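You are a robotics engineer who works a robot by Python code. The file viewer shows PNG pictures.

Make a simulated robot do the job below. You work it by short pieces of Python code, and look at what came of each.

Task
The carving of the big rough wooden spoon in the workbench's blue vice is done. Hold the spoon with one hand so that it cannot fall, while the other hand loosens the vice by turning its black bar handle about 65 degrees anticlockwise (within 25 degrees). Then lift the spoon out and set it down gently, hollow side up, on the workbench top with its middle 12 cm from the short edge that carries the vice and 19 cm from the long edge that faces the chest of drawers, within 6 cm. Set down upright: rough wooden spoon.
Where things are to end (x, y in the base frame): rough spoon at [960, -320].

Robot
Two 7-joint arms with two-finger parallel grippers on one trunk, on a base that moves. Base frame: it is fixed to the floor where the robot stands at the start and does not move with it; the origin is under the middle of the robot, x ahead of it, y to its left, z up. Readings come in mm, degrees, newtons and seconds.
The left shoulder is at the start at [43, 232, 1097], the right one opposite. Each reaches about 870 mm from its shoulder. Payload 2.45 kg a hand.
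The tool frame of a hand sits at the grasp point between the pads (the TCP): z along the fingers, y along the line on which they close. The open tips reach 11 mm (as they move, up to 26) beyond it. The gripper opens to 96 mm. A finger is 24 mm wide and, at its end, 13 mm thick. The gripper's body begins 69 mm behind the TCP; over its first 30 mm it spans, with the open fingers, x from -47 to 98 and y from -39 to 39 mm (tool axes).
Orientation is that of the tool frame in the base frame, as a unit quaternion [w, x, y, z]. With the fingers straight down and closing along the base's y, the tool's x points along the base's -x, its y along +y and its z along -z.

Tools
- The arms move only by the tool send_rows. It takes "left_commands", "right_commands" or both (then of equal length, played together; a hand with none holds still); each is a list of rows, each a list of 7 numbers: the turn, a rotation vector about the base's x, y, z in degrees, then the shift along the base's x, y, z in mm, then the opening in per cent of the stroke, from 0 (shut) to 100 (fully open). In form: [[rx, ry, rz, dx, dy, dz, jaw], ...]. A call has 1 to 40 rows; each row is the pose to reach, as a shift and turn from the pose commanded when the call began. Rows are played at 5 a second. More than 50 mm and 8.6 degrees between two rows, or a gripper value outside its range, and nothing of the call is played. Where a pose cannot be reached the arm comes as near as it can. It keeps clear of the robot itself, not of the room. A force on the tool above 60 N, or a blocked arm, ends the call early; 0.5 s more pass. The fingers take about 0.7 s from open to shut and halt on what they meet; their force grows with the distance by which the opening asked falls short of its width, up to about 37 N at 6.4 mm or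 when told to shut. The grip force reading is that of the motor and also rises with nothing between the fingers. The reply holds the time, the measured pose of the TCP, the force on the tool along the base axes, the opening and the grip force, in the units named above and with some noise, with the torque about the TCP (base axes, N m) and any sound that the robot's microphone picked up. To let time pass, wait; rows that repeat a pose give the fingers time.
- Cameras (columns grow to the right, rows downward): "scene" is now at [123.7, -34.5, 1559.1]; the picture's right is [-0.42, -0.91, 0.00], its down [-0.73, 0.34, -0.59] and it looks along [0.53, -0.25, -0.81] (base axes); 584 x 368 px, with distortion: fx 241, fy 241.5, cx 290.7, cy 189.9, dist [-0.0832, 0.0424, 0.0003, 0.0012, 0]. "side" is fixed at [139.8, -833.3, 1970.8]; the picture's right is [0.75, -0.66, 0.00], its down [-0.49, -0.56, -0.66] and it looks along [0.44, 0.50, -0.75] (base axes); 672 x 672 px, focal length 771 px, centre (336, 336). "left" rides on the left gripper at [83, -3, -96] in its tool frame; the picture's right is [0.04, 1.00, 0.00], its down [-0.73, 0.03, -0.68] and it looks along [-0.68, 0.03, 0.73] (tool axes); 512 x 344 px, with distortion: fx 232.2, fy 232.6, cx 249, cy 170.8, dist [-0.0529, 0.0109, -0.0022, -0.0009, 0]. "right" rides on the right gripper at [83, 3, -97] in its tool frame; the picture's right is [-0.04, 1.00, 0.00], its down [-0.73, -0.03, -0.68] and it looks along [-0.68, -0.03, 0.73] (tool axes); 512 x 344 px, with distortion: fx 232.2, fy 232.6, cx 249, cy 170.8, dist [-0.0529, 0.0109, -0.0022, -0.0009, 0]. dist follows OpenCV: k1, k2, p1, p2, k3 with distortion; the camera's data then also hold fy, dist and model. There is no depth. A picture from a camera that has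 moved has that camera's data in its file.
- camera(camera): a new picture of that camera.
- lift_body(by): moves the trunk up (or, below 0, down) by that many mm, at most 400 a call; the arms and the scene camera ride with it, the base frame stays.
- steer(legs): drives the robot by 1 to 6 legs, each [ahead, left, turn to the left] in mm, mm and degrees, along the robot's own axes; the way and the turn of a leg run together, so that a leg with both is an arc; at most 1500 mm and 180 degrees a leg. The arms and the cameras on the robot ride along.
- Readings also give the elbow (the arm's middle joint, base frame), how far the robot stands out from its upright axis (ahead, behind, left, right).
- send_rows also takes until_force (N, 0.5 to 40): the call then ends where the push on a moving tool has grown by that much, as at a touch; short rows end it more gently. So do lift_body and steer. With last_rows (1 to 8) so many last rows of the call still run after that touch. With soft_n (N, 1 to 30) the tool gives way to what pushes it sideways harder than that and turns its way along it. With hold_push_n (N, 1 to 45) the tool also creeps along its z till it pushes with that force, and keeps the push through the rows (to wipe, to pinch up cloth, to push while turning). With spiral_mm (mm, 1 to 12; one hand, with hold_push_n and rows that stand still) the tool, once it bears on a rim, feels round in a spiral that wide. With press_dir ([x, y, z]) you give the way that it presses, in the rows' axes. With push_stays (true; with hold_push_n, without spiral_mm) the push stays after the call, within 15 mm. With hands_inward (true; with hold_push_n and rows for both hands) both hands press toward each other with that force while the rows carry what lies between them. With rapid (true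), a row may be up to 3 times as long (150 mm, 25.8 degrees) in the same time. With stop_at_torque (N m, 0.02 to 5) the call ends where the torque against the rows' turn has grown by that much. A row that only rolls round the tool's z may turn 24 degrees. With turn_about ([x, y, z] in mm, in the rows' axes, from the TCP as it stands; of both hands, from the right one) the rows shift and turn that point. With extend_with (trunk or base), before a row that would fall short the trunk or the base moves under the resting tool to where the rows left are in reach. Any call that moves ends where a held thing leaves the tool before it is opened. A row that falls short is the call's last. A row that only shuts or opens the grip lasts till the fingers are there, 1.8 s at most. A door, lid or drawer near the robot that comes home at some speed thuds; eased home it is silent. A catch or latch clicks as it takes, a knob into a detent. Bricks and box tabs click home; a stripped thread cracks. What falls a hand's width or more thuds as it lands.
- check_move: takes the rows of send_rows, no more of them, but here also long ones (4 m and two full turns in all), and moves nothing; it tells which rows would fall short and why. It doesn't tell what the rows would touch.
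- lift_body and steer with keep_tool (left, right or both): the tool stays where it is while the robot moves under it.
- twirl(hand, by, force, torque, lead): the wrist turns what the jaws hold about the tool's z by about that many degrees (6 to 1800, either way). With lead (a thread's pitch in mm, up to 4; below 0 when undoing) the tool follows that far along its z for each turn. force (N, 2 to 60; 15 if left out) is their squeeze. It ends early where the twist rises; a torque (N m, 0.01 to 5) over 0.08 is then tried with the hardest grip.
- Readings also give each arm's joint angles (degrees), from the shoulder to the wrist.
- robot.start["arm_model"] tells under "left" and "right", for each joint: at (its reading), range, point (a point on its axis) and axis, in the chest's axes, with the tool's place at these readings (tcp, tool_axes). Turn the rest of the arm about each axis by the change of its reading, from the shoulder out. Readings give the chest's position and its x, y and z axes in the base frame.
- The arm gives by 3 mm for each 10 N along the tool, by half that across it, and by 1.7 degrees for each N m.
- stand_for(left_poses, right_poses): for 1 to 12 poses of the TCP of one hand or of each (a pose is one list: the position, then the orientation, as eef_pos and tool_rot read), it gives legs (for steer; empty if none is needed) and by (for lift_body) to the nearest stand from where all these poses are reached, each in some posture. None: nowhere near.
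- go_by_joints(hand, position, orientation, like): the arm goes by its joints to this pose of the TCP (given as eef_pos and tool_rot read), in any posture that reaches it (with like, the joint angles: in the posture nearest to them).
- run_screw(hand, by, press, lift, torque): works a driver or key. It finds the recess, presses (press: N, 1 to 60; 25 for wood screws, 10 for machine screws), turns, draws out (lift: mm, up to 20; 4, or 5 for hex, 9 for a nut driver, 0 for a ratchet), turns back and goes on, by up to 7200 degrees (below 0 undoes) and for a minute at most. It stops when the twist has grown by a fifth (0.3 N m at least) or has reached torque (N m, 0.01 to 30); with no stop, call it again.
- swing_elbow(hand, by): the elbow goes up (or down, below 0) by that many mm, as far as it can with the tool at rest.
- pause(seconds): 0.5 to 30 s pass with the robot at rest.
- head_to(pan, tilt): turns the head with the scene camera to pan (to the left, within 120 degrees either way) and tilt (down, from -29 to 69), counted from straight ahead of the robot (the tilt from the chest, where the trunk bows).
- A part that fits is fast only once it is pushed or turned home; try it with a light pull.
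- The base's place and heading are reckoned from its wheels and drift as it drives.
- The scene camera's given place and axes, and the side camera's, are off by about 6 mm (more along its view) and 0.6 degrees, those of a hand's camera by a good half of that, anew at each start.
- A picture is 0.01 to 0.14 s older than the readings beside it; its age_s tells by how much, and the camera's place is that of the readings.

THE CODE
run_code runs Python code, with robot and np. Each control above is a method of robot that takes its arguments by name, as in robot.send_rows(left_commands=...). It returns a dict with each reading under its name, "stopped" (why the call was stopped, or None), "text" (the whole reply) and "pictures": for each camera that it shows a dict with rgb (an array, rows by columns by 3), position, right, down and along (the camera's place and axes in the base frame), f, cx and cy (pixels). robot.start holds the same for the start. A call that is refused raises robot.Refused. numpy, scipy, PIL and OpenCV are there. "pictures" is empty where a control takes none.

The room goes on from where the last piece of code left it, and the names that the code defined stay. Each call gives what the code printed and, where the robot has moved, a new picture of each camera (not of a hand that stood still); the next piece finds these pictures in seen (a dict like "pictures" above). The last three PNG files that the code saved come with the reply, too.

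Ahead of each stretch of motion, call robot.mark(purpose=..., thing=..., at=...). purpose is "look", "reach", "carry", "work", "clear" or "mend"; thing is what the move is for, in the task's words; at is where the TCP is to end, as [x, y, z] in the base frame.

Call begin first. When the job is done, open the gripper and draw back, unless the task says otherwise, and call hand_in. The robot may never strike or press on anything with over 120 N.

Request:
begin()

```text
The code runs in /workdir/runs/start0.
clock: 0.0
left_eef_pos: [377.8, 65.8, 1118.4]
left_tool_rot: [-0.001, -0.001, 1.0, 0.001]
left_contact_force: [0.4, 0.4, 0.4]
left_wrist_torque: [0.04, 0.01, 0.0]
left_finger_gap: 96.0
left_finger_force: 0.1
left_joint angles: [109.0, 24.5, -63.6, 108.6, -67.0, 115.1, -87.9]
left_elbow: [356.5, 348.7, 1181.6]
right_eef_pos: [339.3, -300.4, 1165.2]
right_tool_rot: [0.0, 0.0, 1.0, 0.0]
right_contact_force: [-0.1, 0.8, -0.7]
right_wrist_torque: [-0.02, -0.01, 0.01]
right_finger_gap: 95.9
right_finger_force: 0.1
right_joint angles: [3.8, 131.0, 32.1, 114.5, 138.4, -93.4, 39.1]
right_elbow: [77.9, -477.8, 1333.6]
trunk travel left (down, up): [-266.0, 301.0]
robot x, y, heading: [-0.3, -3.0, -0.1]
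stands out: [445.0, 311.0, 420.0, 565.0]
chest position: [26.7, -1.3, 1097.8]
chest axes: [[0.9938, 0.0002, -0.1116], [0.0, 1.0, 0.0014], [0.1116, -0.0014, 0.9938]]
head pan, tilt: [-25.0, 54.0]
at 0 s; pictures: scene, right, left, side
```

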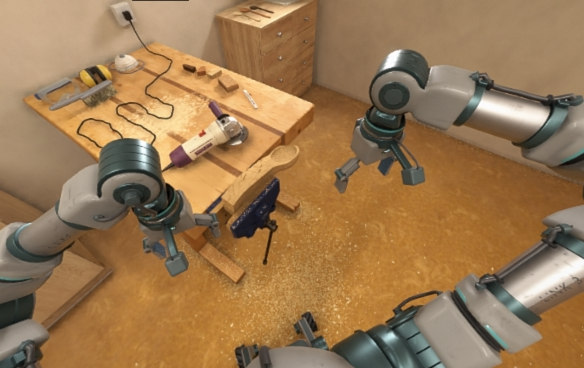

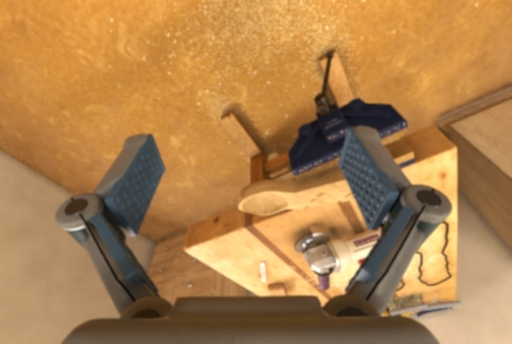

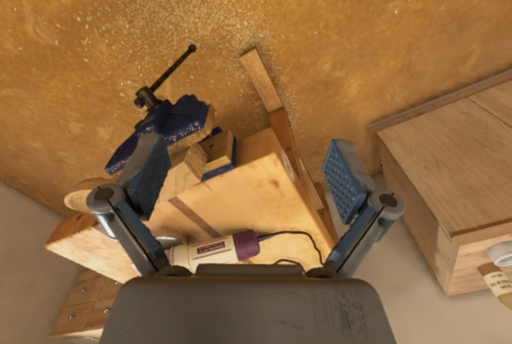

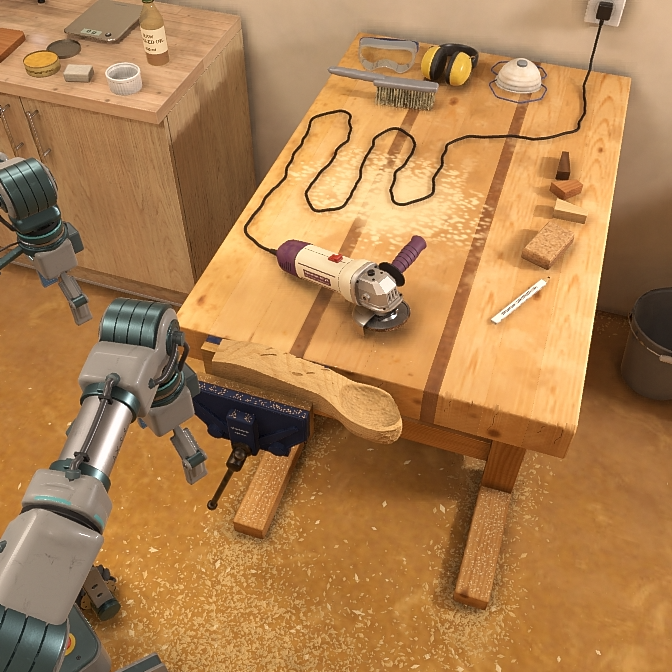

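```python
import cv2, json
from PIL import Image
from scipy.spatial.transform import Rotation as R
S=robot.start
print(S.keys())
for k,p in S['pictures'].items():
    print(k,{a:(b if a!='rgb' else b.shape) for a,b in p.items()})
print(S['arm_model'])
def crop(p,box,name,s=4,grid=20):
    x0,y0,x1,y1=box
    im=np.ascontiguousarray(p['rgb'][y0:y1,x0:x1]).astype(np.uint8)
    im=cv2.resize(im,None,fx=s,fy=s,interpolation=cv2.INTER_CUBIC)
    if grid:
        for x in range((x0//grid+1)*grid,x1,grid):
            X=int((x-x0+.5)*s); cv2.line(im,(X,0),(X,8),(255,255,255),1); cv2.putText(im,str(x),(X-12,20),cv2.FONT_HERSHEY_SIMPLEX,.4,(255,255,255),1)
        for y in range((y0//grid+1)*grid,y1,grid):
            Y=int((y-y0+.5)*s); cv2.line(im,(0,Y),(8,Y),(255,255,255),1); cv2.putText(im,str(y),(10,Y+4),cv2.FONT_HERSHEY_SIMPLEX,.4,(255,255,255),1)
    Image.fromarray(im).save(name); return im
P0=S['pictures']
crop(P0['side'],(170,300,430,540),'a.png',4)
crop(P0['scene'],(190,110,340,290),'b.png',6)
crop(P0['left'],(40,30,300,270),'c.png',4)
```

```text
dict_keys(['stopped', 'text', 'clock', 'left_eef_pos', 'left_tool_rot', 'left_contact_force', 'left_wrist_torque', 'left_finger_gap', 'left_finger_force', 'left_joint angles', 'left_elbow', 'right_eef_pos', 'right_tool_rot', 'right_contact_force', 'right_wrist_torque', 'right_finger_gap', 'right_finger_force', 'right_joint angles', 'right_elbow', 'trunk travel left (down, up)', 'robot x, y, heading', 'stands out', 'chest position', 'chest axes', 'head pan, tilt', 'pictures', 'arm_model'])
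scene {'position': array([ 123.7,  -34.5, 1559.1]), 'right': array([-4.223e-01, -9.064e-01,  3.000e-04]), 'down': array([-0.7349,  0.3423, -0.5854]), 'along': array([ 0.5305, -0.2474, -0.8107]), 'f': 241.0, 'cx': 290.7, 'cy': 189.9, 'fy': 241.5, 'dist': array([-0.0832,  0.0424,  0.0003,  0.0012,  0.    ]), 'model': 'radial', 'age_s': 0.034, 'rgb': (368, 584, 3)}
right {'position': array([ 255.9, -296.9, 1262.1]), 'right': array([0.039 , 0.9992, 0.0014]), 'down': array([ 0.7348, -0.0296,  0.6777]), 'along': array([ 0.6772, -0.0254, -0.7354]), 'f': 232.2, 'cx': 249.0, 'cy': 170.8, 'fy': 232.6, 'dist': array([-0.0529,  0.0109, -0.0022, -0.0009,  0.    ]), 'model': 'radial', 'age_s': 0.041, 'rgb': (344, 512, 3)}
left {'position': array([ 295.9,   62.1, 1214. ]), 'right': array([-3.980e-02,  9.992e-01,  2.000e-04]), 'down': array([0.7345, 0.0291, 0.678 ]), 'along': array([ 0.6775,  0.0272, -0.7351]), 'f': 232.2, 'cx': 249.0, 'cy': 170.8, 'fy': 232.6, 'dist': array([-0.0529,  0.0109, -0.0022, -0.0009,  0.    ]), 'model': 'radial', 'age_s': 0.029, 'rgb': (344, 512, 3)}
side {'position': array([ 139.8, -833.3, 1970.8]), 'right': array([ 0.7526, -0.6584,  0.    ]), 'down': array([-0.4942, -0.5649, -0.6608]), 'along': array([ 0.4351,  0.4974, -0.7505]), 'f': 771.2, 'cx': 336.0, 'cy': 336.0, 'age_s': 0.025, 'rgb': (672, 672, 3)}
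{'left': {'at': [108.99, 24.48, -63.58, 108.59, -67.04, 115.13, -87.94], 'range': [[-66.0, 170.0], [-23.0, 147.0], [-147.0, 147.0], [2.0, 144.0], [-164.0, 164.0], [-115.0, 115.0], [-172.0, 172.0]], 'point': [[16.0, 162.9, 0.7], [16.0, 233.9, 0.6], [104.5, 276.6, 31.4], [317.2, 351.4, 119.6], [335.8, 263.8, 176.1], [318.4, 69.1, 266.5], [324.7, 69.0, 211.8]], 'axis': [[-0.0002, -1.0, 0.0014], [-0.3288, 0.0013, 0.9444], [-0.8596, -0.4146, -0.2986], [0.4685, -0.4061, -0.7846], [0.0807, 0.9041, -0.4197], [0.9928, -0.0357, 0.114], [-0.114, 0.0017, 0.9935]], 'slides': [False, False, False, False, False, False, False], 'tcp': [342.0, 68.7, 61.2], 'tool_axes': [[-0.9935, -0.0002, -0.114], [0.0, 1.0, -0.0017], [0.114, -0.0017, -0.9935]]}, 'right': {'at': [3.83, 131.02, 32.05, 114.48, 138.43, -93.37, 39.06], 'range': [[-66.0, 170.0], [-23.0, 147.0], [-147.0, 147.0], [2.0, 144.0], [-164.0, 164.0], [-115.0, 115.0], [-172.0, 172.0]], 'point': [[15.9, -159.9, 1.1], [15.9, -230.9, 1.2], [11.2, -308.5, 68.8], [24.9, -478.9, 240.2], [111.3, -431.5, 278.9], [275.7, -295.9, 310.3], [281.9, -296.0, 255.7]], 'axis': [[-0.0002, -1.0, 0.0014], [-0.9975, 0.0001, -0.0704], [-0.0463, -0.7536, 0.6557], [-0.5743, 0.5572, 0.5998], [0.7631, 0.6297, 0.1457], [0.6264, -0.7761, 0.0733], [0.1141, -0.0017, -0.9935]], 'slides': [False, False, False, False, False, False, False], 'tcp': [299.2, -296.2, 105.1], 'tool_axes': [[-0.9935, -0.0006, -0.1141], [-0.0004, 1.0, -0.0018], [0.1141, -0.0017, -0.9935]]}}
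at 0 s; pictures: a.png, b.png, c.png
```

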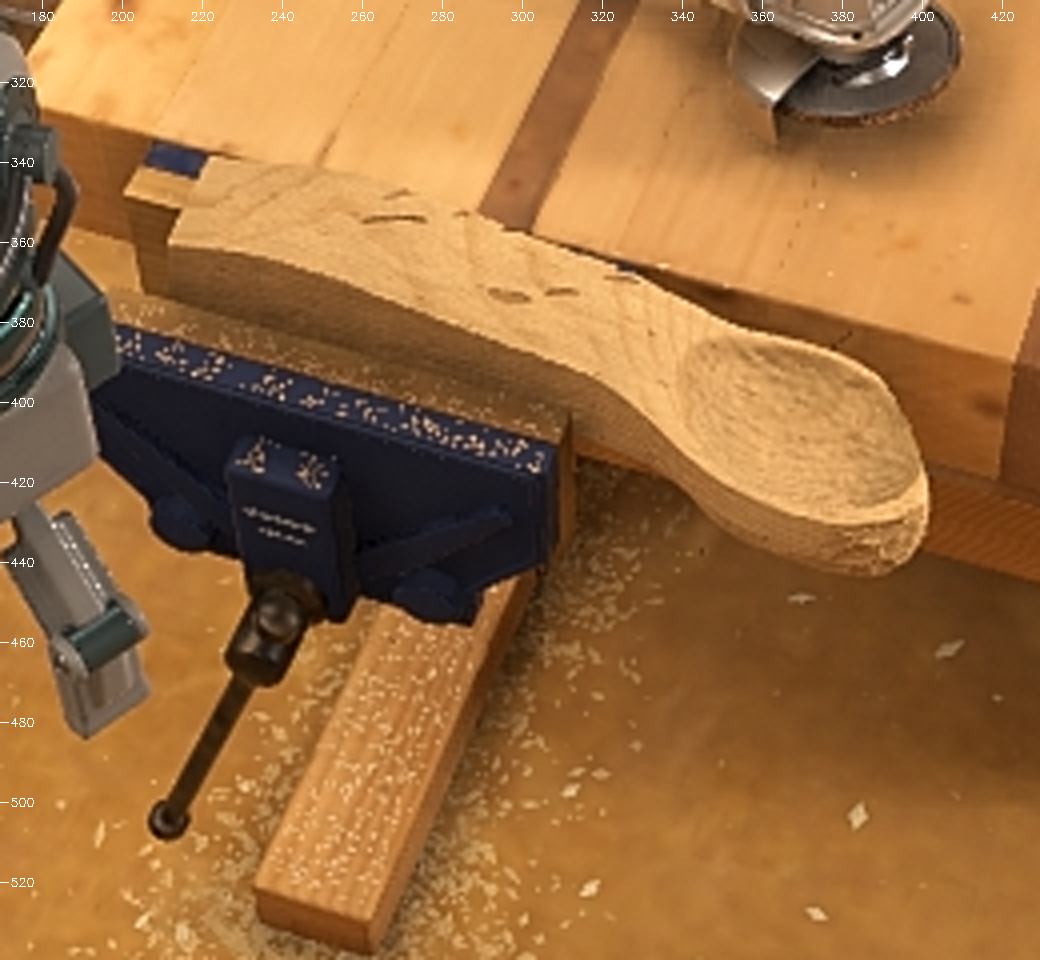

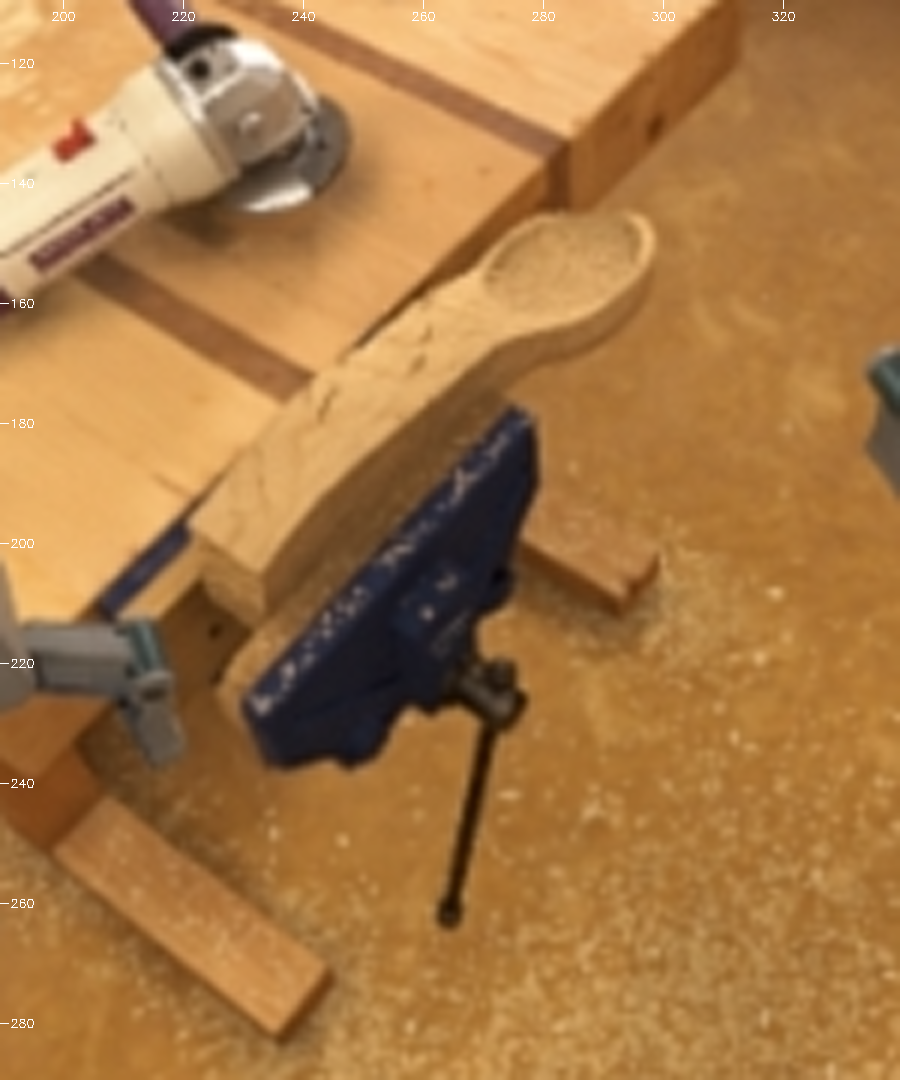

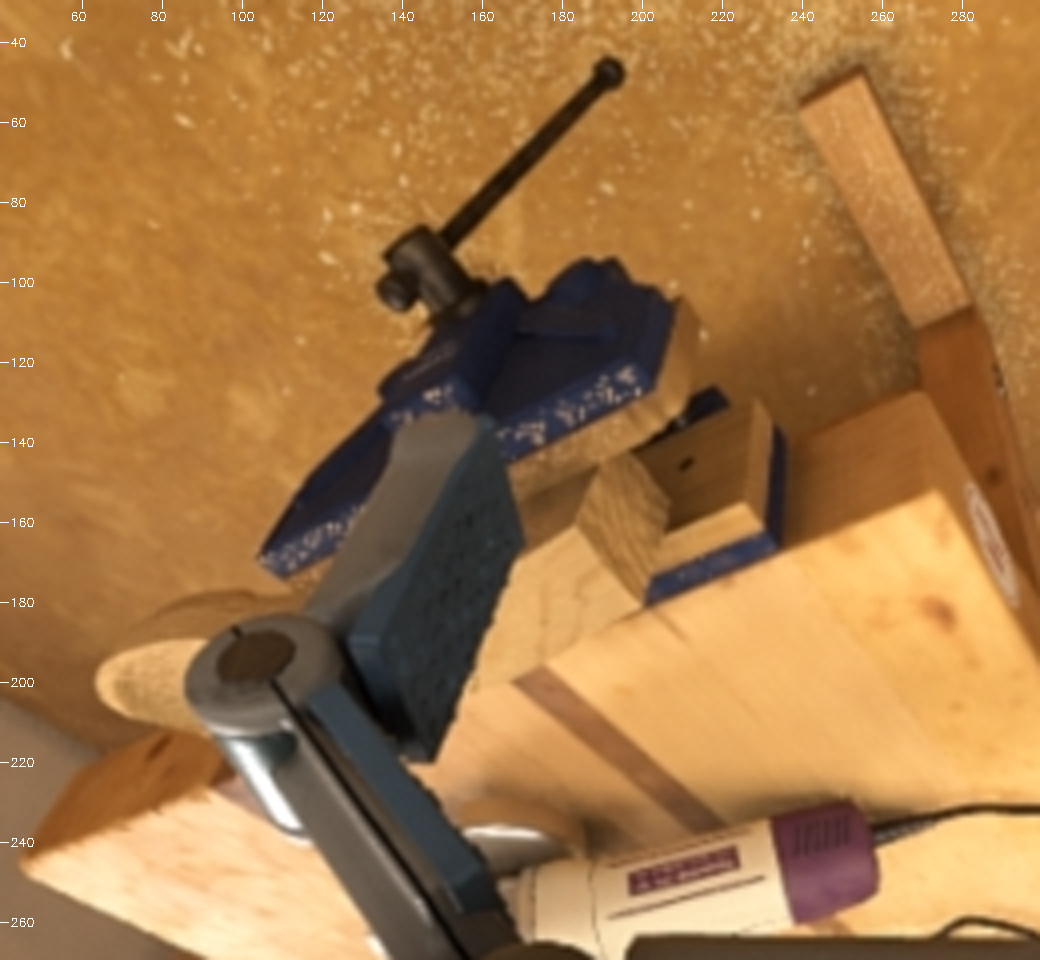

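```python
crop(P0['right'],(170,30,470,290),'a.png',4)
crop(P0['side'],(330,200,630,500),'b.png',3)
crop(P0['scene'],(10,20,330,200),'c.png',4)
```

```text
at 0 s; pictures: a.png, b.png, c.png
```

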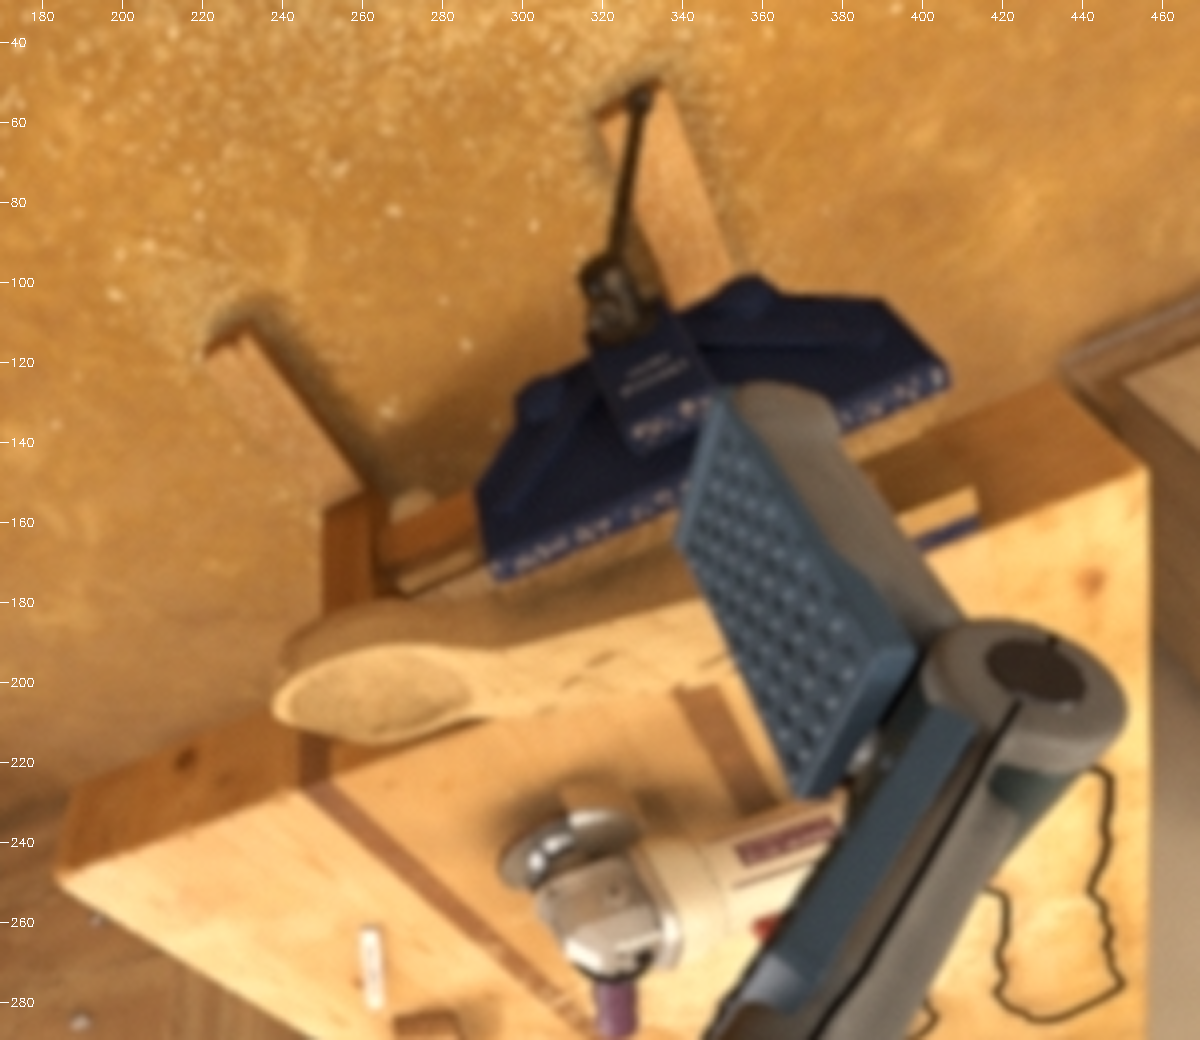

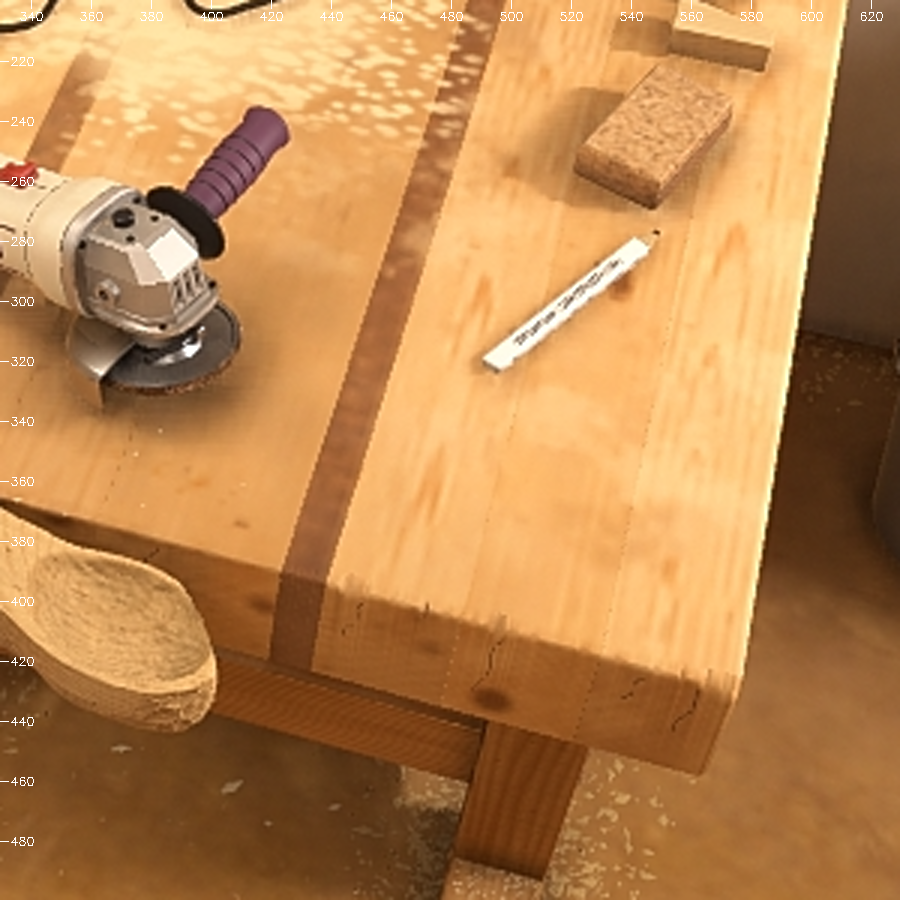

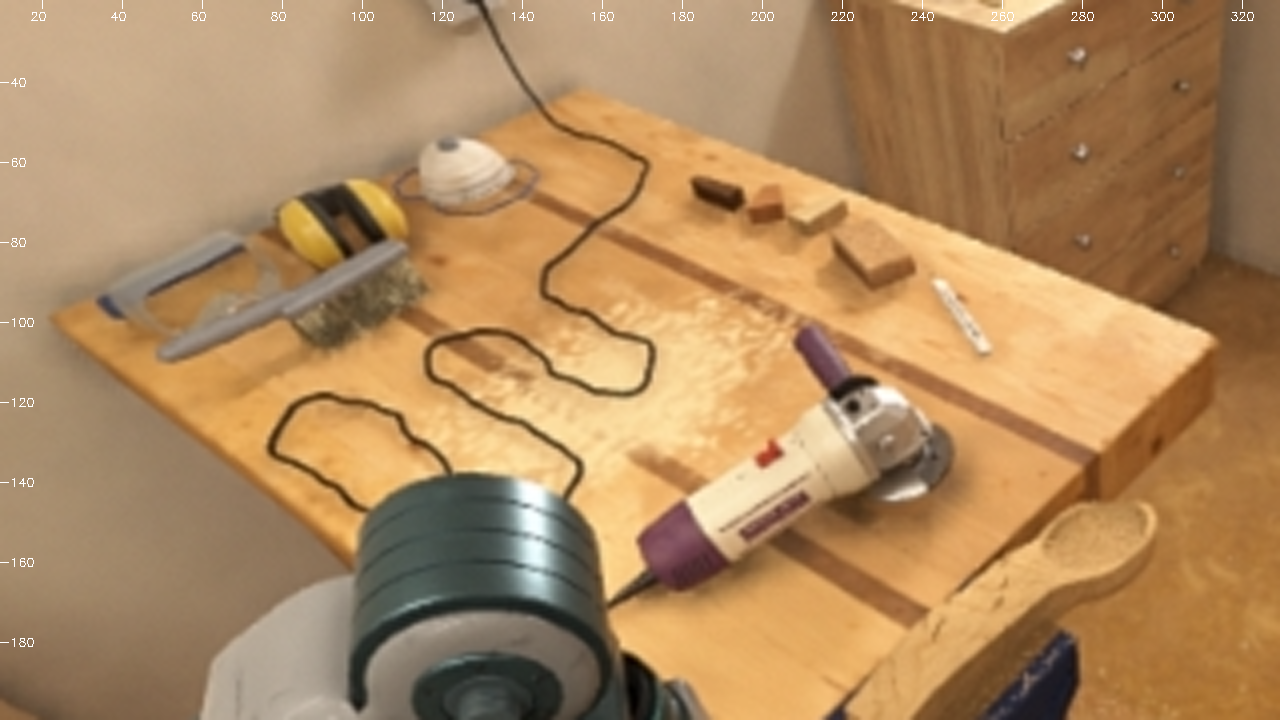

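```python
def KD(p):
    return np.array([[p['f'],0,p['cx']],[0,p.get('fy',p['f']),p['cy']],[0,0,1.]]), np.array(p.get('dist',np.zeros(5)),float)
def Rc(p):
    M=np.stack([p['right'],p['down'],p['along']],1); u,s,vt=np.linalg.svd(M); return u@vt
def ray(p,uv):
    K,D=KD(p); n=cv2.undistortPointsIter(np.array([[uv]],float),K,D,None,None,(3,50,1e-8))[0,0] if hasattr(cv2,'undistortPointsIter') else cv2.undistortPoints(np.array([[uv]],float),K,D)[0,0]
    d=Rc(p)@np.array([n[0],n[1],1.]); return np.array(p['position'],float), d/np.linalg.norm(d)
def proj(p,X):
    X=np.atleast_2d(np.array(X,float)); K,D=KD(p); c=(X-p['position'])@Rc(p)
    return cv2.projectPoints(c,np.zeros(3),np.zeros(3),K,D)[0][:,0]
def tri(obs):
    A=np.zeros((3,3));b=np.zeros(3)
    for p,uv in obs:
        o,d=ray(p,uv); M=np.eye(3)-np.outer(d,d); A+=M; b+=M@o
    X=np.linalg.solve(A,b); return X,[np.round(proj(p,X)[0]-uv,1).tolist() for p,uv in obs]
def onz(p,uv,z):
    o,d=ray(p,uv); return o+d*(z-o[2])/d[2]
def px(box0,s,X,Y): return (box0[0]+X/s-.5, box0[1]+Y/s-.5)
sd=lambda X,Y:px((170,300),4,X,Y); sc=lambda X,Y:px((190,110),6,X,Y); lf=lambda X,Y:px((40,30),4,X,Y); rt=lambda X,Y:px((170,30),4,X,Y)
sd2=lambda X,Y:px((330,200),3,X,Y); sc2=lambda X,Y:px((10,20),4,X,Y)
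F={
'ball_low':dict(side=sd(168,820),scene=sc(449,913),left=lf(608,73),right=rt(641,98)),
'ball_up':dict(side=sd(283,620),scene=sc(502,675),left=lf(397,292)),
'cornerL':dict(side=sd(27,102),left=lf(938,491),right=rt(1147,470)),
'cornerR':dict(side=sd2(741,679),scene=sc2(1217,341),left=lf(20,860),right=rt(56,878)),
'cornerRlow':dict(side=sd2(704,774),scene=sc2(1212,399),right=rt(73,787)),
'jawR':dict(side=sd(546,477),scene=sc(532,421),left=lf(259,557),right=rt(487,563)),
'spoonend_near':dict(side=sd(168,243),scene=sc(262,572),left=lf(579,524)),
'spoonend_far':dict(side=sd(210,156),scene=sc(187,524),left=lf(645,606)),
'stripe2':dict(side=sd2(303,577),scene=sc(558,147),right=rt(315,786)),
'pencil':dict(side=sd2(492,363),scene=sc2(985,351),right=rt(371,928)),
'fixjawL':dict(side=sd(155,141),scene=sc(97,603),left=lf(781,546),right=rt(980,530)),
'farR':dict(side=(631,77),scene=sc2(581,88)),
'farL':dict(side=(361,33),scene=sc2(50,316)),
'foot1':dict(side=sd(253,887),scene=sc(276,1036),left=lf(800,105),right=rt(596,122)),
}
F['foot1']=dict(side=sd(373,921),scene=sc(329,968),left=lf(800,105),right=rt(596,122))
F['foot2']=dict(side=sd(253,887),scene=sc(276,1036),left=lf(862,72))
np.set_printoptions(precision=1,suppress=True)
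for k,v in F.items():
    X,r=tri([(P0[c],uv) for c,uv in v.items()]); print(k,X,dict(zip(v,r)))
```

```text
ball_low [466.6 -78.8 572.6] {'side': [1.1, -3.0], 'scene': [1.1, 3.1], 'left': [-0.5, -0.4], 'right': [-1.0, 3.4]}
ball_up [ 514.4 -149.7  791.2] {'side': [2.3, -2.8], 'scene': [0.5, 2.4], 'left': [-1.2, 1.1]}
cornerL [556.2 118.4 882.7] {'side': [-4.5, -1.8], 'left': [0.2, 1.0], 'right': [-5.5, 0.2]}
cornerR [ 951.4 -538.   878.5] {'side': [2.8, 0.1], 'scene': [-0.2, 3.2], 'left': [-2.3, 4.0], 'right': [0.6, -0.0]}
cornerRlow [ 941.3 -538.6  804. ] {'side': [2.0, -4.2], 'scene': [1.0, 2.8], 'right': [-0.3, 1.8]}
jawR [ 614.9 -216.3  878.9] {'side': [1.9, -2.8], 'scene': [0.5, 3.2], 'left': [-1.1, 1.4], 'right': [-0.6, 1.3]}
spoonend_near [549.6 -37.8 925.7] {'side': [2.2, -2.2], 'scene': [0.2, 3.4], 'left': [-2.0, 2.9]}
spoonend_far [590.6 -12.4 931.6] {'side': [1.9, -2.4], 'scene': [0.8, 3.2], 'left': [-1.0, 2.9]}
stripe2 [ 810.8 -322.2  894.7] {'side': [1.5, -4.1], 'scene': [0.9, 3.0], 'right': [-0.8, 1.9]}
pencil [1020.3 -283.3  899. ] {'side': [1.2, -4.3], 'scene': [0.9, 3.0], 'right': [-0.7, 1.7]}
fixjawL [591.4  46.9 890. ] {'side': [-0.1, -2.0], 'scene': [1.1, 3.4], 'left': [-0.1, 3.2], 'right': [-1.9, 1.2]}
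farR [1947.9   56.8  909.8] {'side': [-0.0, -5.7], 'scene': [2.0, 2.0]}
farL [1571.8  699.   905. ] {'side': [-0.7, -3.7], 'scene': [3.1, 1.7]}
foot1 [635.3  30.3  82.2] {'side': [0.1, -1.1], 'scene': [1.3, 2.9], 'left': [-0.4, 2.3], 'right': [0.2, 1.7]}
foot2 [592.6  99.6  93.9] {'side': [1.3, -2.8], 'scene': [1.2, 2.4], 'left': [-0.4, 2.0]}
at 0 s; pictures: none, as the robot has not moved
```

```python
def avgpic(cam,n=4):
    ps=[robot.camera(camera=cam)['pictures'][cam] for _ in range(n)]
    p=dict(ps[0]); p['rgb']=np.mean([q['rgb'].astype(float) for q in ps],0).round().astype(np.uint8)
    for k in ('position','right','down','along'): p[k]=np.mean([q[k] for q in ps],0)
    return p
PA={c:avgpic(c,3) for c in ('scene','side','left','right')}
for c in PA: print(c,PA[c]['position'],PA[c]['along']*100)
crop(PA['side'],(190,410,300,520),'a.png',9,10)
crop(PA['left'],(120,35,240,190),'b.png',7,10)
crop(PA['scene'],(200,135,310,275),'c.png',8,10)
```

```text
scene [ 123.7  -34.5 1559.1] [ 53.  -24.7 -81.1]
side [ 139.8 -833.3 1970.8] [ 43.5  49.7 -75.1]
left [ 295.9   62.1 1214. ] [ 67.7   2.7 -73.5]
right [ 255.9 -296.9 1262.1] [ 67.7  -2.5 -73.5]
at 0 s; pictures: a.png, b.png, c.png
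```

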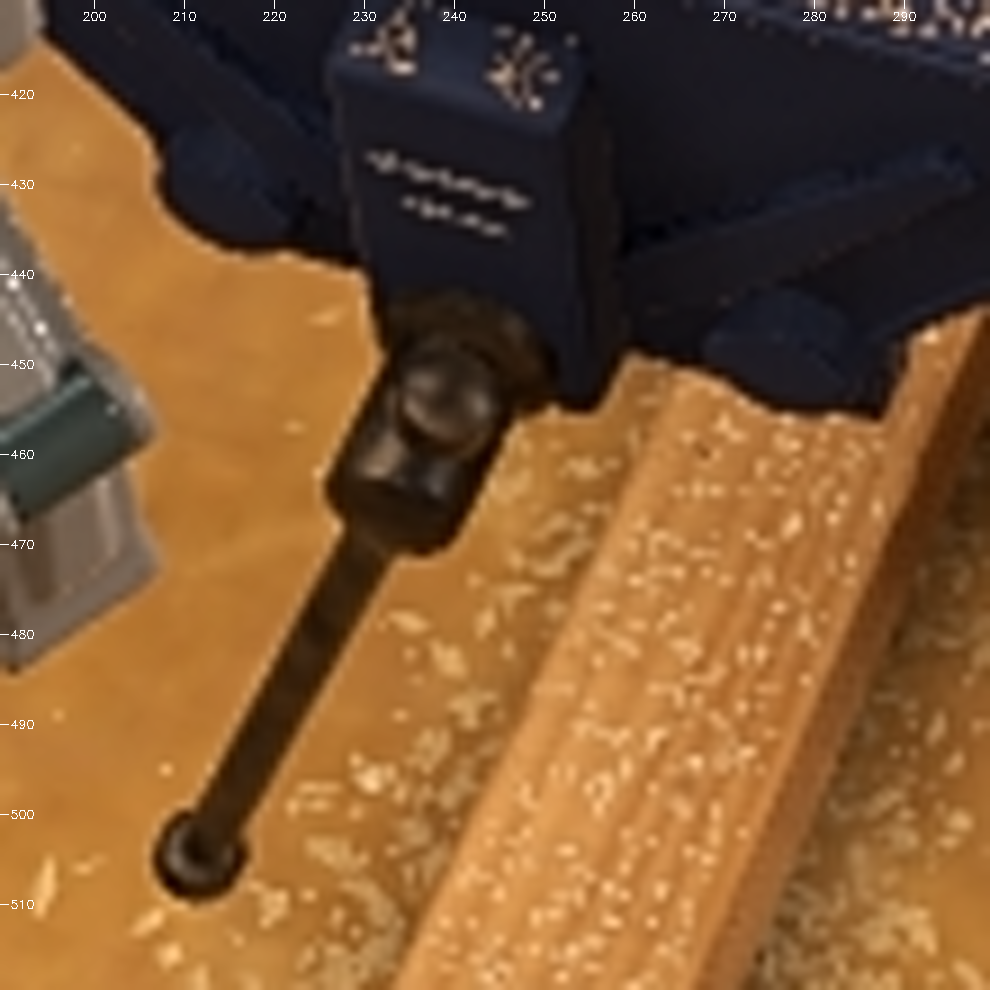

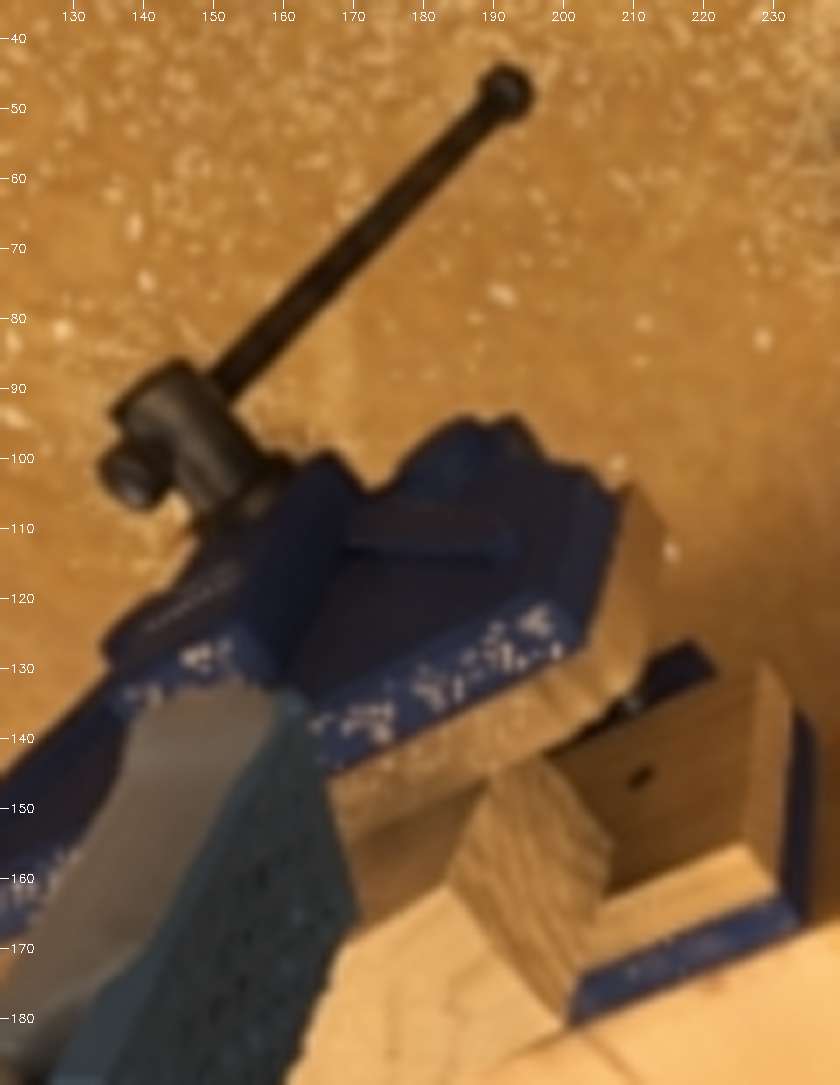

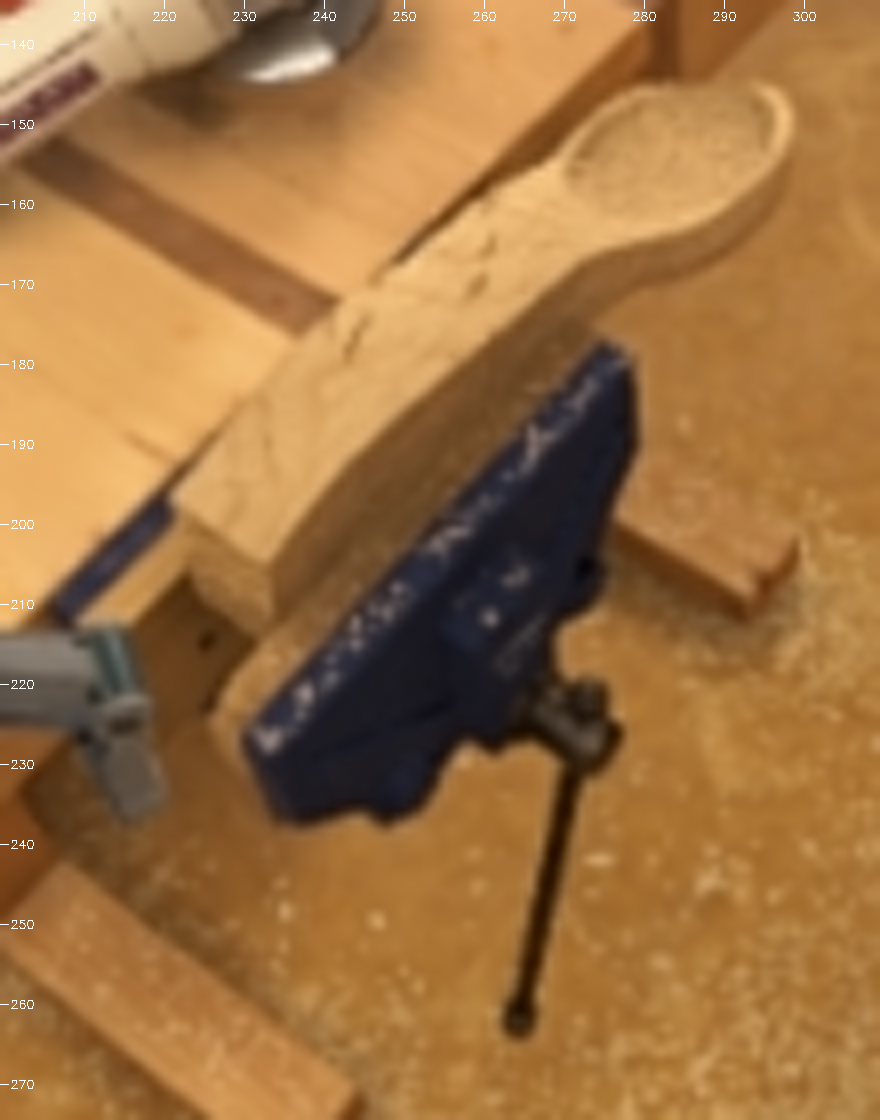

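```python
from scipy.optimize import least_squares
sd3=lambda X,Y:px((190,410),9,X,Y); lf3=lambda X,Y:px((120,35),7,X,Y); sc3=lambda X,Y:px((200,135),8,X,Y)
F['ball_low']=dict(side=sd3(200,857),scene=sc3(518,1019),left=lf3(506,93),right=rt(641,98))
F['ball_up']=dict(side=sd3(449,404),scene=sc3(586,698),left=lf3(134,474))
F['cornerL']=dict(left=lf(938,491),right=rt(1147,470))
F['spoonend_near']=dict(side=sd(168,243),scene=sc3(269,566),left=lf3(447,883))
F['spoonend_far']=dict(side=sd(210,156),scene=sc3(168,499),left=lf3(563,1026))
F['mark1']=dict(side=sd(395,218),scene=sc3(355,338),right=rt(715,661))
F['mark2']=dict(side=sd(561,292),scene=sc3(476,285),right=rt(597,658))
F['woodfixL']=dict(side=sd(123,192),left=lf3(742,846),right=rt(976,487))
F['stripe1']=dict(side=sd(505,222),scene=sc3(320,315))
del F['stripe1']
F['knot']=dict(left=lf(936,612),right=rt(1090,581),side=sd(88,76))
F['knotside']=dict(side=sd2(488,697),scene=sc(656,127),right=rt(186,760),left=lf(160,745))
cams=['scene','side','left','right']
def adj(p,e):
    q=dict(p); M=R.from_rotvec(np.radians(e[:3])).as_matrix()@Rc(p)
    q['right'],q['down'],q['along']=M.T; q['position']=p['position']+e[3:]; return q
names=list(F)
X0=np.array([tri([(P0[c],uv) for c,uv in F[k].items()])[0] for k in names])
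top=['cornerL','cornerR','stripe2','farR','farL','knot']
def res(v):
    r=[];E=v[:24].reshape(4,6);X=v[25:].reshape(-1,3);h=v[24]
    Q={c:adj(P0[c],E[i]) for i,c in enumerate(cams)}
    for i,c in enumerate(cams):
        s=1 if i<2 else .55
        r+=list(E[i,:3]/(.4*s))+list(E[i,3:]/(4.5*s))
    for k,x in zip(names,X):
        for c,uv in F[k].items(): r+=list((proj(Q[c],x)[0]-uv)/.6)
        if k in top: r.append((x[2]-h)/1.5)
    g=dict(zip(names,X))
    a=g['cornerL']-g['cornerR'];b=g['farR']-g['cornerR']
    r.append(a@b/np.linalg.norm(a)/2); r+=list((g['farL']-g['farR']-a)/2)
    return np.array(r)
o=least_squares(res,np.r_[np.zeros(24),890,X0.ravel()],loss='soft_l1')
E=o.x[:24].reshape(4,6);print(np.round(E,2).tolist(),o.x[24]); G=dict(zip(names,o.x[25:].reshape(-1,3)))
Q={c:adj(PA[c],E[i]) for i,c in enumerate(cams)}
for k in names: print(k,G[k],{c:np.round(proj(Q[c],G[k])[0]-uv,1).tolist() for c,uv in F[k].items()})
a=G['cornerR']-G['cornerL'];b=G['farR']-G['cornerR'];print(np.linalg.norm(a),np.linalg.norm(b),np.degrees(np.arctan2(b[1],b[0])),np.degrees(np.arctan2(a[1],a[0])))
print(G['cornerR']+120*b/np.linalg.norm(b)-190*a/np.linalg.norm(a))
```

```text
[[0.13, 0.61, 0.02, -1.76, -1.98, -1.58], [0.09, -0.08, 0.06, 2.67, 0.24, 0.02], [-0.06, -0.58, -0.22, -8.84, 1.4, 10.74], [-0.04, -0.21, -0.07, 4.65, -0.78, -3.24]] 889.4513860860588
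ball_low [466.  -79.2 571.5] {'side': [0.1, -0.1], 'scene': [0.3, -0.0], 'left': [0.1, -1.0], 'right': [0.0, 0.5]}
ball_up [ 509.4 -150.1  796.8] {'side': [0.1, -0.2], 'scene': [0.2, -0.0], 'left': [0.1, -0.2]}
cornerL [556.2 119.4 888.6] {'left': [0.1, 0.7], 'right': [-0.3, 0.1]}
cornerR [ 940.4 -536.1  888.8] {'side': [-1.0, 2.3], 'scene': [-0.0, -0.4], 'left': [-0.2, 1.2], 'right': [-0.1, 0.4]}
cornerRlow [ 938.4 -537.7  802. ] {'side': [0.1, -0.2], 'scene': [0.3, 0.5], 'right': [-0.0, -0.0]}
jawR [ 610.5 -218.5  885.2] {'side': [-0.1, -0.1], 'scene': [0.3, -0.2], 'left': [0.1, -0.6], 'right': [-0.0, 0.4]}
spoonend_near [546.2 -38.6 929.1] {'side': [0.0, 0.2], 'scene': [-0.7, 0.1], 'left': [-0.1, 0.1]}
spoonend_far [587.3 -13.9 935.7] {'side': [0.0, -0.1], 'scene': [0.1, -0.0], 'left': [0.0, -0.1]}
stripe2 [ 810.2 -321.5  890.5] {'side': [0.3, -0.1], 'scene': [-0.2, 0.8], 'right': [0.0, -0.3]}
pencil [1018.4 -283.4  896.1] {'side': [0.0, -0.2], 'scene': [0.1, 0.5], 'right': [-0.2, 0.0]}
fixjawL [592.3  46.4 889.6] {'side': [-0.1, 0.4], 'scene': [-0.1, 0.0], 'left': [0.1, 0.7], 'right': [-0.0, -0.1]}
farR [1970.    64.6  889.3] {'side': [0.2, -0.2], 'scene': [0.2, 0.3]}
farL [1587.3  715.6  889. ] {'side': [-0.6, 0.1], 'scene': [-0.4, -0.2]}
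foot1 [636.4  31.   83.5] {'side': [-0.2, 0.7], 'scene': [0.2, -0.3], 'left': [0.1, 1.1], 'right': [1.1, 0.1]}
foot2 [590.5 101.2  91.8] {'side': [0.0, -0.0], 'scene': [0.2, -0.2], 'left': [0.2, -0.1]}
mark1 [ 621.3 -107.1  949.4] {'side': [0.4, -0.1], 'scene': [0.8, -0.4], 'right': [1.3, -0.5]}
mark2 [ 671.4 -155.5  902.5] {'side': [-0.3, 0.0], 'scene': [-3.8, -0.1], 'right': [-1.7, 0.0]}
woodfixL [562.6  29.5 891.4] {'side': [-0.3, 0.1], 'left': [0.1, -0.1], 'right': [-0.2, 0.5]}
knot [626.4 125.5 891.1] {'left': [-0.1, -2.0], 'right': [0.1, -2.1], 'side': [7.6, -15.5]}
knotside [ 868.8 -425.7  825.2] {'side': [0.1, 0.0], 'scene': [-0.2, 0.5], 'right': [0.3, -0.1], 'left': [-0.3, 0.2]}
759.7291259200296 1192.0142804234488 30.261668333807528 -59.62320286807462
[ 948.  -311.7  888.8]
at 0 s; pictures: none, as the robot has not moved
```

```python
F['knot'].pop('side'); F['mark2']=dict(side=sd(561,292),right=rt(597,658)); del F['mark2']
F['cornerR'].pop('side')
names=list(F)
X0=np.array([tri([(P0[c],uv) for c,uv in F[k].items()])[0] for k in names])
o=least_squares(res,np.r_[np.zeros(24),890,X0.ravel()])
E=o.x[:24].reshape(4,6);print(np.round(E,2).tolist(),o.x[24]); G=dict(zip(names,o.x[25:].reshape(-1,3)))
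Q={c:adj(PA[c],E[i]) for i,c in enumerate(cams)}
a=G['cornerR']-G['cornerL'];b=G['farR']-G['cornerR'];print(np.linalg.norm(a),np.linalg.norm(b),np.degrees(np.arctan2(b[1],b[0])),np.degrees(np.arctan2(a[1],a[0])))
th=np.radians(30.2); U=np.array([np.cos(th),np.sin(th),0]); V=np.array([-np.sin(th),np.cos(th),0]); Z=np.array([0,0,1.])
O=G['cornerR'].copy(); O[2]=0
B=lambda X:np.stack([(X-O)@U,(X-O)@V,(X-O)@Z],-1)
W=lambda u,v,z:O+u*U+v*V+z*Z
for k in names: print(k,G[k],B(G[k]),{c:np.round(proj(Q[c],G[k])[0]-uv,1).tolist() for c,uv in F[k].items()})
print(B(np.array([960,-320,890.])))
def topview(p,z,ur,vr,s=2,name=None,step=50):
    us=np.arange(ur[1],ur[0],-1/s); vs=np.arange(vr[1],vr[0],-1/s)
    uu,vv=np.meshgrid(us,vs,indexing='ij')
    X=O+uu[...,None]*U+vv[...,None]*V+z*Z
    m=proj(p,X.reshape(-1,3)).reshape(*uu.shape,2).astype(np.float32)
    im=cv2.remap(p['rgb'],m[...,0],m[...,1],cv2.INTER_CUBIC)
    for u in range(int(np.ceil(ur[0]/step)*step),ur[1],step):
        y=int((ur[1]-u)*s); cv2.putText(im,str(u),(2,y+4),0,.4,(255,255,255),1)
        for v in range(int(np.ceil(vr[0]/step)*step),vr[1],step):
            x=int((vr[1]-v)*s); cv2.drawMarker(im,(x,y),(0,255,255),0,6,1); cv2.putText(im,str(v),(x-10,12),0,.4,(255,255,255),1)
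    if name: Image.fromarray(im).save(name)
    return im
topview(Q['side'],890,(-200,450),(-30,790),1.4,'a.png')
Image.fromarray(np.vstack([topview(Q[c],940,(-130,10),(230,700),2.2) for c in cams])).save('b.png')
```

```text
[[0.13, 0.71, -0.06, -0.98, -2.32, -4.24], [-0.03, 0.06, 0.13, 5.53, -0.96, 1.23], [-0.15, -0.39, -0.38, -6.42, 1.94, 6.68], [-0.08, -0.08, -0.12, 5.04, -0.95, -5.77]] 886.328505541788
753.2574051836299 1188.990277878319 29.997715282940646 -59.93393245868823
ball_low [466.  -80.1 565.7] [-175.2  626.8  565.7] {'side': [0.2, -0.4], 'scene': [0.3, -0.1], 'left': [0.2, -1.1], 'right': [-0.3, 0.6]}
ball_up [ 509.9 -151.   791.7] [-172.9  543.4  791.7] {'side': [0.1, -0.3], 'scene': [0.2, -0.1], 'left': [0.0, -0.3]}
cornerL [555.3 118.2 885.5] [  1.8 753.3 885.5] {'left': [0.1, 0.4], 'right': [-0.1, -0.1]}
cornerR [ 932.7 -533.7  885.8] [  0.    0.  885.8] {'scene': [-0.1, 0.4], 'left': [-0.8, 0.7], 'right': [0.4, -0.4]}
cornerRlow [ 940.4 -539.6  796.8] [  3.6  -8.9 796.8] {'side': [0.0, -0.0], 'scene': [0.1, 0.2], 'right': [0.0, 0.1]}
jawR [ 611.3 -219.4  880.5] [-119.7  433.3  880.5] {'side': [-0.2, -0.1], 'scene': [0.2, -0.3], 'left': [0.2, -0.5], 'right': [-0.2, 0.4]}
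spoonend_near [546.8 -39.3 924.6] [-84.9 621.5 924.6] {'side': [0.1, 0.2], 'scene': [-0.8, 0.1], 'left': [-0.3, -0.0]}
spoonend_far [587.8 -14.5 931.2] [-36.9 622.2 931.2] {'side': [0.0, -0.1], 'scene': [-0.0, -0.1], 'left': [-0.0, -0.1]}
stripe2 [ 810.9 -323.   886.9] [  0.7 243.4 886.9] {'side': [0.1, -0.1], 'scene': [-0.2, 0.5], 'right': [-0.2, -0.1]}
pencil [1019.9 -284.6  891.3] [200.6 171.4 891.3] {'side': [-0.0, -0.1], 'scene': [-0.1, 0.3], 'right': [-0.2, 0.1]}
fixjawL [592.4  45.7 885.5] [ -2.7 671.9 885.5] {'side': [-0.2, 0.3], 'scene': [-0.1, 0.1], 'left': [0.1, 0.6], 'right': [-0.2, -0.2]}
farR [1962.4   60.7  886.7] [1189.    -4.2  886.7] {'side': [-0.2, 0.2], 'scene': [0.2, 0.2]}
farL [1584.9  711.2  885.6] [1189.9  747.9  885.6] {'side': [-0.1, -0.2], 'scene': [-0.3, -0.3]}
foot1 [635.   29.   76.1] [ 25.8 636.1  76.1] {'side': [-0.2, 0.6], 'scene': [0.5, -0.2], 'left': [0.1, 1.0], 'right': [0.8, 0.0]}
foot2 [589.5  99.7  83.5] [ 22.  720.1  83.5] {'side': [0.1, -0.2], 'scene': [0.4, -0.1], 'left': [0.3, -0.3]}
mark1 [ 622.3 -108.   944.8] [-54.2 524.1 944.8] {'side': [0.5, 0.0], 'scene': [0.7, -0.5], 'right': [0.9, -0.5]}
woodfixL [562.8  28.9 887.3] [-36.7 672.3 887.3] {'side': [-0.3, -0.1], 'left': [0.1, -0.3], 'right': [-0.4, 0.4]}
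knot [631.9 126.  887.6] [ 71.8 721.5 887.6] {'left': [0.4, 0.0], 'right': [-0.5, -0.3]}
knotside [ 870.1 -427.5  820.1] [ -0.7 123.3 820.1] {'side': [0.0, 0.3], 'scene': [-0.4, 0.3], 'right': [0.2, -0.1], 'left': [-0.1, 0.6]}
[131.1 171.  890. ]
at 0 s; pictures: a.png, b.png
```

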